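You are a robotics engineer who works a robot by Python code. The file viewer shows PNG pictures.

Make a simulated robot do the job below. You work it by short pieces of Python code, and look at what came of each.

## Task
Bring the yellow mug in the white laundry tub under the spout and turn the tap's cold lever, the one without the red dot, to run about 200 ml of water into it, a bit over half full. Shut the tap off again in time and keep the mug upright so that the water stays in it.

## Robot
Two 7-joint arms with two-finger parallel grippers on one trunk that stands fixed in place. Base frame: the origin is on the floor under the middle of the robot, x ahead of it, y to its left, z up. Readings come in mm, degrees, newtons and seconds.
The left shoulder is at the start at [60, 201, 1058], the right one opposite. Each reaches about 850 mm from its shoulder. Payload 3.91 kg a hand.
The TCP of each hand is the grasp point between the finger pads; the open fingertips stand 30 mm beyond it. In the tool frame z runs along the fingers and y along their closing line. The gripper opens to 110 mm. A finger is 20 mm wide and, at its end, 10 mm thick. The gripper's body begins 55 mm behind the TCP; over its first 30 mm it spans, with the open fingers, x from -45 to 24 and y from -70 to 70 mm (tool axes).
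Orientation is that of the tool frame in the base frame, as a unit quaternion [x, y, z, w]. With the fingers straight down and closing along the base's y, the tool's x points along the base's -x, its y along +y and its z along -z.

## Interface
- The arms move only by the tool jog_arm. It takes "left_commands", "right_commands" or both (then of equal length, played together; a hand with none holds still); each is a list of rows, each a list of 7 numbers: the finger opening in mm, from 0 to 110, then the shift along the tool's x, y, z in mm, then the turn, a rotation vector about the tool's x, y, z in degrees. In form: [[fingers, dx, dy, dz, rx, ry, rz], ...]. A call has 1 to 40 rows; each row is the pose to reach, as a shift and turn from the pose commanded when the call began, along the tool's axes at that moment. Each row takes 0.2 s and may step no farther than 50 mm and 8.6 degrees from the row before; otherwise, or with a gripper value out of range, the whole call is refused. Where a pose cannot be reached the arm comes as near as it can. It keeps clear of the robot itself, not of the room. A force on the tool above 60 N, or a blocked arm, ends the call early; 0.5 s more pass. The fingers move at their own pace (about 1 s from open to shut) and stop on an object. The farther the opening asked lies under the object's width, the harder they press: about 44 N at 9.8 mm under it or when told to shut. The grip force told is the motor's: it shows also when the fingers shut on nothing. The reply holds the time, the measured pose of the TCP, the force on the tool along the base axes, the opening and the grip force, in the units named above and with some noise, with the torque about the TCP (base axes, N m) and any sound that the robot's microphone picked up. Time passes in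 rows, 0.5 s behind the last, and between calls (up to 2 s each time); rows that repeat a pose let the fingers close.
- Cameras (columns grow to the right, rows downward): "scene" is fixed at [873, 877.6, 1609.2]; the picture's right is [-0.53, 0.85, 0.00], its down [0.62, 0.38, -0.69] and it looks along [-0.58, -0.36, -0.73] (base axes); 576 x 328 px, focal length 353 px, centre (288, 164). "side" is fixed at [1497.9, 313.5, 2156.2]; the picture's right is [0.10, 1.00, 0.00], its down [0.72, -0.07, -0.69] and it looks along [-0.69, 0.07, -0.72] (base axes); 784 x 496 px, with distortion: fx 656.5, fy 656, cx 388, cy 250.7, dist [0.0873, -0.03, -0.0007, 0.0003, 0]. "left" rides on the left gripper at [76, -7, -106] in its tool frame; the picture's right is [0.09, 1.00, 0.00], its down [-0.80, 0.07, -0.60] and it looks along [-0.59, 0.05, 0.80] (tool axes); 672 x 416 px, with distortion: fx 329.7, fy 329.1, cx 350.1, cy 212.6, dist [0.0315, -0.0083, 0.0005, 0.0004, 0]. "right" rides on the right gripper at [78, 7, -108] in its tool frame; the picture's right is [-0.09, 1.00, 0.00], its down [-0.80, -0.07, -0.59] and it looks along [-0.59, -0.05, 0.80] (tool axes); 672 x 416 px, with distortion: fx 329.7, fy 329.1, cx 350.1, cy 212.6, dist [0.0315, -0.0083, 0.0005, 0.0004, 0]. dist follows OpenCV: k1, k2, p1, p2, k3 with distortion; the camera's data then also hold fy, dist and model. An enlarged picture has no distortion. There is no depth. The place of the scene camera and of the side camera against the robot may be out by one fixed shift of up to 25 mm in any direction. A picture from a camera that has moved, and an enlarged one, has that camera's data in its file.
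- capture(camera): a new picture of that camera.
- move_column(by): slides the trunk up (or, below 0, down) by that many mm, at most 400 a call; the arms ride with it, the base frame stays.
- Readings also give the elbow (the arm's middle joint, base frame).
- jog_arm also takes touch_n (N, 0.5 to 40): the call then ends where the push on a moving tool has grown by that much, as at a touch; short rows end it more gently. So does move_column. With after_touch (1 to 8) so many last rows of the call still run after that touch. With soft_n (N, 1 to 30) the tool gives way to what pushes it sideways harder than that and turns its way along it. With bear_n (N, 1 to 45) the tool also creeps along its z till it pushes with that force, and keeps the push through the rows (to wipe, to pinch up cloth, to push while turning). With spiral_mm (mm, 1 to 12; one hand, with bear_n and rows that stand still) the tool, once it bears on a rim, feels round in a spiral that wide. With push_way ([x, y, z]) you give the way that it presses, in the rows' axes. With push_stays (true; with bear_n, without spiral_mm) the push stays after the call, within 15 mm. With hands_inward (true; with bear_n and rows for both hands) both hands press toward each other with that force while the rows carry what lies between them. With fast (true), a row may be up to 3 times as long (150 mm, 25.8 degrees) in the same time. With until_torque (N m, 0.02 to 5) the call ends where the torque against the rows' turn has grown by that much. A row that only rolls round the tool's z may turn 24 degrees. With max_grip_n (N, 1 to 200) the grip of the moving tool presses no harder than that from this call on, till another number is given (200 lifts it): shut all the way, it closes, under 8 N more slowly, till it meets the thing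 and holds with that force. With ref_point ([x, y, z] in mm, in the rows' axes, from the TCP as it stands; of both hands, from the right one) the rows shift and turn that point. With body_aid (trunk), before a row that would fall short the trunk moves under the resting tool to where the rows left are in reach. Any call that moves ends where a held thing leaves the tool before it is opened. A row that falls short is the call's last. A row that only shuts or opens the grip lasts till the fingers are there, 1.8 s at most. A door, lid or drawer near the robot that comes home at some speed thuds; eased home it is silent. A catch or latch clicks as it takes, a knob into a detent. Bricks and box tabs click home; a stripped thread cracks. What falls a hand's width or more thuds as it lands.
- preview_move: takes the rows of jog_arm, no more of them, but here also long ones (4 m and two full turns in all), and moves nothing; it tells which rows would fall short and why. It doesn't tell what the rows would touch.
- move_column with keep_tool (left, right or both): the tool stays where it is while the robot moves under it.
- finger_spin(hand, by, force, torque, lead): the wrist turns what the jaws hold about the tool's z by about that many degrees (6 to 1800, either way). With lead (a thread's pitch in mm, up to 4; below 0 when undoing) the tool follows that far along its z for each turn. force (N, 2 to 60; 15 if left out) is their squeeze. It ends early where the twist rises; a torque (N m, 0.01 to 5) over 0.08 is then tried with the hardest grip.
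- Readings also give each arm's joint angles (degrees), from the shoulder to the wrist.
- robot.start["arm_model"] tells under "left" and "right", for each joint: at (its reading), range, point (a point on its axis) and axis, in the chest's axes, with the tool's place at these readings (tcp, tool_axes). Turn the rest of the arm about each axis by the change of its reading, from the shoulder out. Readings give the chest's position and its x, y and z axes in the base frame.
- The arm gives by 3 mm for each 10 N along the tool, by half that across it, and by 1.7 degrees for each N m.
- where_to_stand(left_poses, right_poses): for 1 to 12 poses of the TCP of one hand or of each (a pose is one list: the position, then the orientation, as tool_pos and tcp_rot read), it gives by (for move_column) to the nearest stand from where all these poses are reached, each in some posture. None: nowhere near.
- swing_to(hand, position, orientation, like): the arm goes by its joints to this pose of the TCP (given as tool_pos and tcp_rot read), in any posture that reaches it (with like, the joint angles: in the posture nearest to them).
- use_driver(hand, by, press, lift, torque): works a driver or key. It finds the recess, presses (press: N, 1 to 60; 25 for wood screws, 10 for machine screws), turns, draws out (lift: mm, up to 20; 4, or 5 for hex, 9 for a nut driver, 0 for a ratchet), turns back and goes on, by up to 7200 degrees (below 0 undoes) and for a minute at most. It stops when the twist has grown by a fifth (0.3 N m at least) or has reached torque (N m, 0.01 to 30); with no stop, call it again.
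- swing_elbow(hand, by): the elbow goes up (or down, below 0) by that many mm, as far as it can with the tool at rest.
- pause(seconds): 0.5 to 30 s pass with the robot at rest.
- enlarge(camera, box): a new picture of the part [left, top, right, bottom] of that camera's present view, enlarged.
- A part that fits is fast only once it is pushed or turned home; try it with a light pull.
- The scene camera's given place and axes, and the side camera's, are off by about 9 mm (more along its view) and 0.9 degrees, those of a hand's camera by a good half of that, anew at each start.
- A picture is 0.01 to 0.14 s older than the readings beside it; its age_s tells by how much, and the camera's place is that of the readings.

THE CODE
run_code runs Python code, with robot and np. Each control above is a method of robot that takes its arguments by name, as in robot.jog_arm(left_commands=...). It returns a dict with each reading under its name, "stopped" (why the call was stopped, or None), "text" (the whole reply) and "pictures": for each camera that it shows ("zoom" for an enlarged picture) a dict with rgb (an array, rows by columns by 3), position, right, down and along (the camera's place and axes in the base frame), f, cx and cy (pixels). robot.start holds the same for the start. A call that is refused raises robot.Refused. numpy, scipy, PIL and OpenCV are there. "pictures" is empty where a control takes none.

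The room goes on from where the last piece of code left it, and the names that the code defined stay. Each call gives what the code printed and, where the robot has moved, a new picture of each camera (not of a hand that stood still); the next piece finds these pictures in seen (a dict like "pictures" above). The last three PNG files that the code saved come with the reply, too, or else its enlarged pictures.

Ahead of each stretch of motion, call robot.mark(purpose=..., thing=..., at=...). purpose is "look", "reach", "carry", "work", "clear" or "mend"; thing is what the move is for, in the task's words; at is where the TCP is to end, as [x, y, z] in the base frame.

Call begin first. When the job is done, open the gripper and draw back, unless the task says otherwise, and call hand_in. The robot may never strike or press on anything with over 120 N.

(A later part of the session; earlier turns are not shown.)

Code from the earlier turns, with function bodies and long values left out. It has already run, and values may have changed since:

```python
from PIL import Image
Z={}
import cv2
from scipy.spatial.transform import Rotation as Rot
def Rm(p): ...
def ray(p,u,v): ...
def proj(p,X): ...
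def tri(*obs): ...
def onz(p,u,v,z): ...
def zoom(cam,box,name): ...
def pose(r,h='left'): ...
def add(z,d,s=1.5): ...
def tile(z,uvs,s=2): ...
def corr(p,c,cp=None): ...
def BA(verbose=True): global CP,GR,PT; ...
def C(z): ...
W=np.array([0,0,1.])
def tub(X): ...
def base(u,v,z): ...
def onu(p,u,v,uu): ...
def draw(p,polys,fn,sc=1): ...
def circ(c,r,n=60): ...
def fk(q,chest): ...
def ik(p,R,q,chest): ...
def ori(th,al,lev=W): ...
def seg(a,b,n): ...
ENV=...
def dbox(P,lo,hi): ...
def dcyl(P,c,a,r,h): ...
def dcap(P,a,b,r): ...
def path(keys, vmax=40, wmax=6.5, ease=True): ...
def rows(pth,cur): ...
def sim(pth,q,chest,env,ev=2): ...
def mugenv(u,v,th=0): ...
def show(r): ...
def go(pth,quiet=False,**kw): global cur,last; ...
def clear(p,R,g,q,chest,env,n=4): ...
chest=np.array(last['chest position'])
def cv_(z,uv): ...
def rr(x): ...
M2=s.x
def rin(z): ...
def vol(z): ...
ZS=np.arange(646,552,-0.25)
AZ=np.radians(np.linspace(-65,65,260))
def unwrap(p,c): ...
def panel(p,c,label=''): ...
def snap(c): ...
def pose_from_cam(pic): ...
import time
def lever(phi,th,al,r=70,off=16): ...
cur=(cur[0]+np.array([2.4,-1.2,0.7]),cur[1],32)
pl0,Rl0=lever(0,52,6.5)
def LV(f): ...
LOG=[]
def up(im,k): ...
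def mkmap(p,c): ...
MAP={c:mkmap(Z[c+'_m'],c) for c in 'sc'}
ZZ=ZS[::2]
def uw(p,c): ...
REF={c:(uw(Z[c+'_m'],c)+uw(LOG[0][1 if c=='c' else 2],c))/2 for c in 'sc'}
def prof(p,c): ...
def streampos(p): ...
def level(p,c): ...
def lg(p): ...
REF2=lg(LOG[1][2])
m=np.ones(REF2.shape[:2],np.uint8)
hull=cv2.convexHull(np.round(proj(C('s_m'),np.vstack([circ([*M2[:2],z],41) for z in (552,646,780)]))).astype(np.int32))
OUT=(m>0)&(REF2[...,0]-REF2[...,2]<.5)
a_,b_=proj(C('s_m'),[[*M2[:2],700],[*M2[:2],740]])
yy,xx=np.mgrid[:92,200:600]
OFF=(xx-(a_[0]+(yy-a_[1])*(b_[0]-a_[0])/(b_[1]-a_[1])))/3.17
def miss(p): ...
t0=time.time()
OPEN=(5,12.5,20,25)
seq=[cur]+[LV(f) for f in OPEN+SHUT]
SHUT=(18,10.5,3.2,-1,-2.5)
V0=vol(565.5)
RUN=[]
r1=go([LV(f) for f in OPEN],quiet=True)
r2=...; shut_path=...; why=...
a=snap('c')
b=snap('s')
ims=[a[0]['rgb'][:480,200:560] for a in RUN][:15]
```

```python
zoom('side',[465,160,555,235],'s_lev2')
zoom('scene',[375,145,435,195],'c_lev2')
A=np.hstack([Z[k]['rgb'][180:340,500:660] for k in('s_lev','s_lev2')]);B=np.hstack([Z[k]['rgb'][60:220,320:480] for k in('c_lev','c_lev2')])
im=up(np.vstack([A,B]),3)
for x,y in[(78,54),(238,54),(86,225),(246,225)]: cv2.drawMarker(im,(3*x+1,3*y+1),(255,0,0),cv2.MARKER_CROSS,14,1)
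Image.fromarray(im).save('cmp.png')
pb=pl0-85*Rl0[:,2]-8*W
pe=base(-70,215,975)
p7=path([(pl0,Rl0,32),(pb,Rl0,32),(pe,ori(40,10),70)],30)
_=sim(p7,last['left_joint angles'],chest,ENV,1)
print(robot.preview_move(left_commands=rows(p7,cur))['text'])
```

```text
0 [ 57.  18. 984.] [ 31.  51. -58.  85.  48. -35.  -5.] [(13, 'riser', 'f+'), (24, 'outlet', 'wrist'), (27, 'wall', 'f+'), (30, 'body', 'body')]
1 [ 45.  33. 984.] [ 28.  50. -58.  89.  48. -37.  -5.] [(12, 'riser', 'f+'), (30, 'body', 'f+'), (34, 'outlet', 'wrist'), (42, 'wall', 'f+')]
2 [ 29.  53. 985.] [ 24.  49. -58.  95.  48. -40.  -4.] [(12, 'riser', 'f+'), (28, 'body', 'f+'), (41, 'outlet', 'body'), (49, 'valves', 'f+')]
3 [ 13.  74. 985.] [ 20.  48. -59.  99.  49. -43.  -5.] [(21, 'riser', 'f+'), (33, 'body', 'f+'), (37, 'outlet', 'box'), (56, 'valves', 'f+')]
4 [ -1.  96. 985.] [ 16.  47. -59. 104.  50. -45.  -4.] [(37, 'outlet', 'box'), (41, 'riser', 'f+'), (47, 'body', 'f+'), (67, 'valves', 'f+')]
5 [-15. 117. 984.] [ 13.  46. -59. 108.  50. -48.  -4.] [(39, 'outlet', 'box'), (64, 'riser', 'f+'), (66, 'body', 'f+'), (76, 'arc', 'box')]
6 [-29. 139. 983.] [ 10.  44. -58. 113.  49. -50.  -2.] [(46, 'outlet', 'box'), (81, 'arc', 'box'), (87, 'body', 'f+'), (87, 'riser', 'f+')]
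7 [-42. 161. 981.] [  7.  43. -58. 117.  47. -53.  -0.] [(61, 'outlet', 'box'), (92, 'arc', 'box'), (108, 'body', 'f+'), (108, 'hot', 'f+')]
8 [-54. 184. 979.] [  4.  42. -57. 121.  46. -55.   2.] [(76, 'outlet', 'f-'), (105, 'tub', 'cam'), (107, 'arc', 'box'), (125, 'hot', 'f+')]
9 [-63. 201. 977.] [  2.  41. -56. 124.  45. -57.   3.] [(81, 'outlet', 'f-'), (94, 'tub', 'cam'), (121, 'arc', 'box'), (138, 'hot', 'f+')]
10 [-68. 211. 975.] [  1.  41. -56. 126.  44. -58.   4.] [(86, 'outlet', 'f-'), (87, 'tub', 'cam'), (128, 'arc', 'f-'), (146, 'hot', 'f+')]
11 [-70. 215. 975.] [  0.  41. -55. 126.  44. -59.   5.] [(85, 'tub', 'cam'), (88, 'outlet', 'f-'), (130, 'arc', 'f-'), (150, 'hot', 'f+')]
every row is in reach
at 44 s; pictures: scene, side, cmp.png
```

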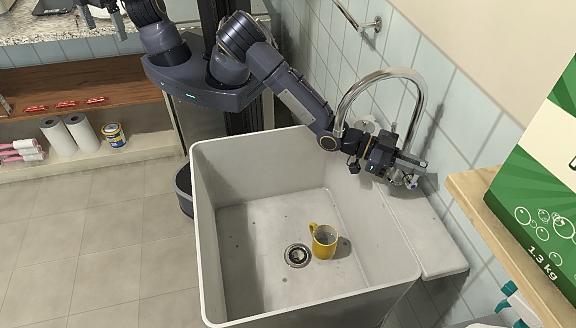

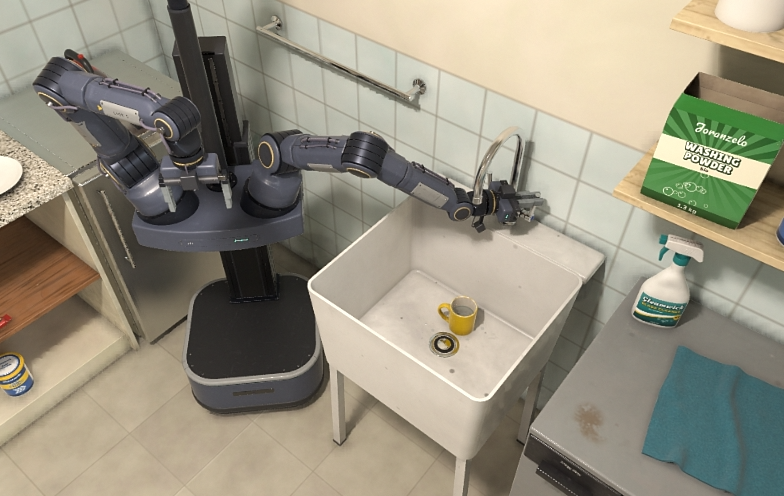

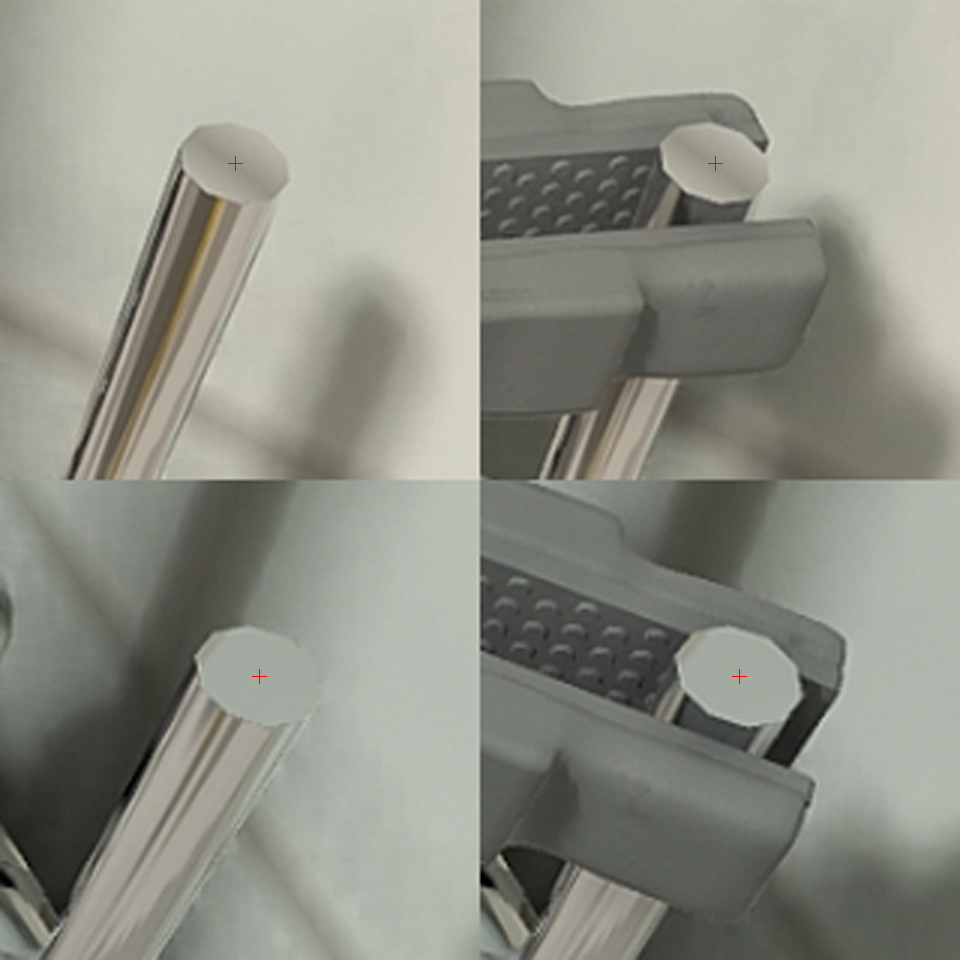

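```python
robot.mark(purpose='clear',thing="tap's cold lever",at=[float(a) for a in pe])
r=go([(cur[0],cur[1],32)])
assert r['left_grip_width']>28
r=go(path([cur,(pb,Rl0,32),(pe,ori(40,10),80)],30))
zoom('side',[465,160,555,235],'s_lev3')
a=snap('c');b=snap('s')
print('now',level(b,'s'),level(a,'c'),vol(level(b,'s')),vol(level(a,'c')))
Image.fromarray(np.hstack([panel(b,'s'),panel(a,'c')])).save('lv.png')
Image.fromarray(np.vstack([Z['s_lev']['rgb'],Z['s_lev3']['rgb']]).astype(np.uint8)).save('cmp.png')
```

```text
t 46.5 stop None pos [233.3 844.1 983.9] tub [ 61.79  11.96 983.9 ] err [ 1.7  -3.27  0.55] [-0.44 -0.21  0.45]
{'left_wrist_force': [0.6, -0.2, -1.0], 'left_mean force': [-0.41, -0.2, 0.21], 'left_moment': [0.01, 0.01, -0.01], 'left_grip_width': 31.8, 'left_grip_force': 0.1, 'left_joint angles': [31.3, 51.5, -58.0, 83.5, 50.2, -33.4, -5.9], 'left_elbow': [284.0, 404.4, 1208.6]} [2.0, 1.8, 1058.0] {}
t 49.6 stop None pos [283.2 608.7 975.5] tub [-69.73 213.47 975.5 ] err [-0.89  1.27  0.5 ] [0.02 0.24 0.37]
{'left_wrist_force': [-0.1, 0.1, 0.4], 'left_moment': [0.01, 0.02, -0.01], 'left_grip_width': 80.9, 'left_grip_force': 0.0, 'left_joint angles': [0.6, 39.9, -55.5, 126.6, 43.2, -58.9, 4.6], 'left_elbow': [277.6, 291.3, 1302.1]} [2.7, -0.3, 1059.7] {}
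now 607.5 608.0 187.72560224172724 189.69555255154867
at 50 s; pictures: scene, left, side, lv.png, cmp.png
```

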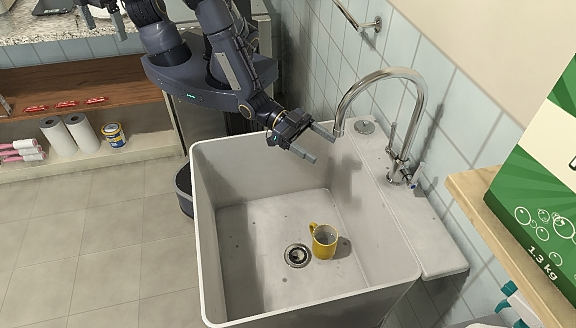

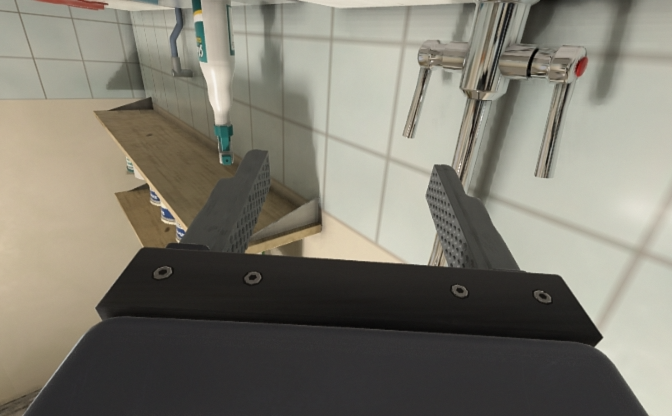

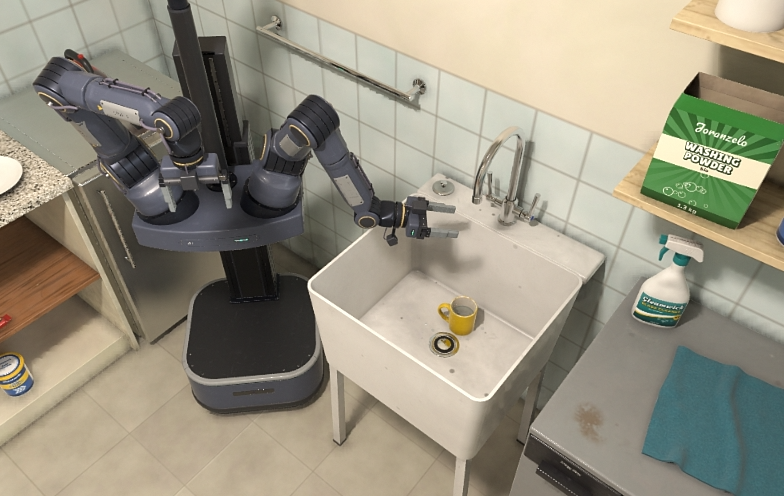

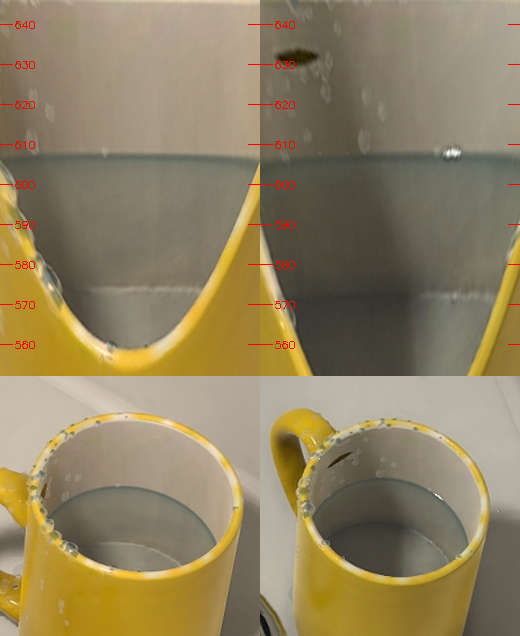

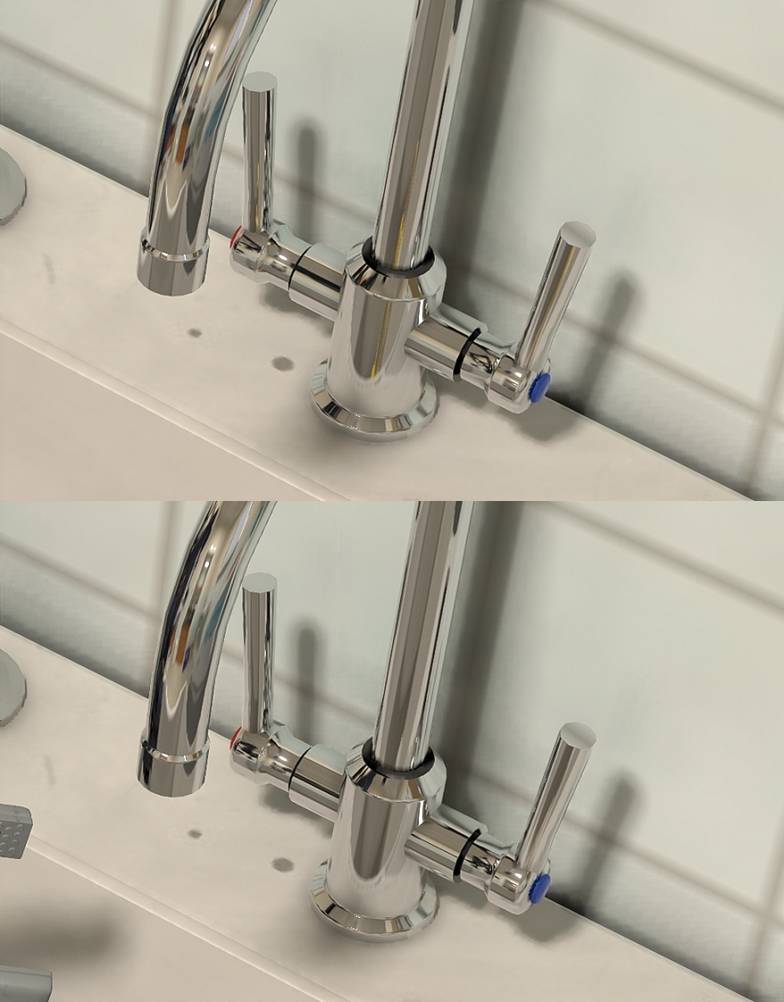

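Request:
hand_in()

```text
Handed in.
```

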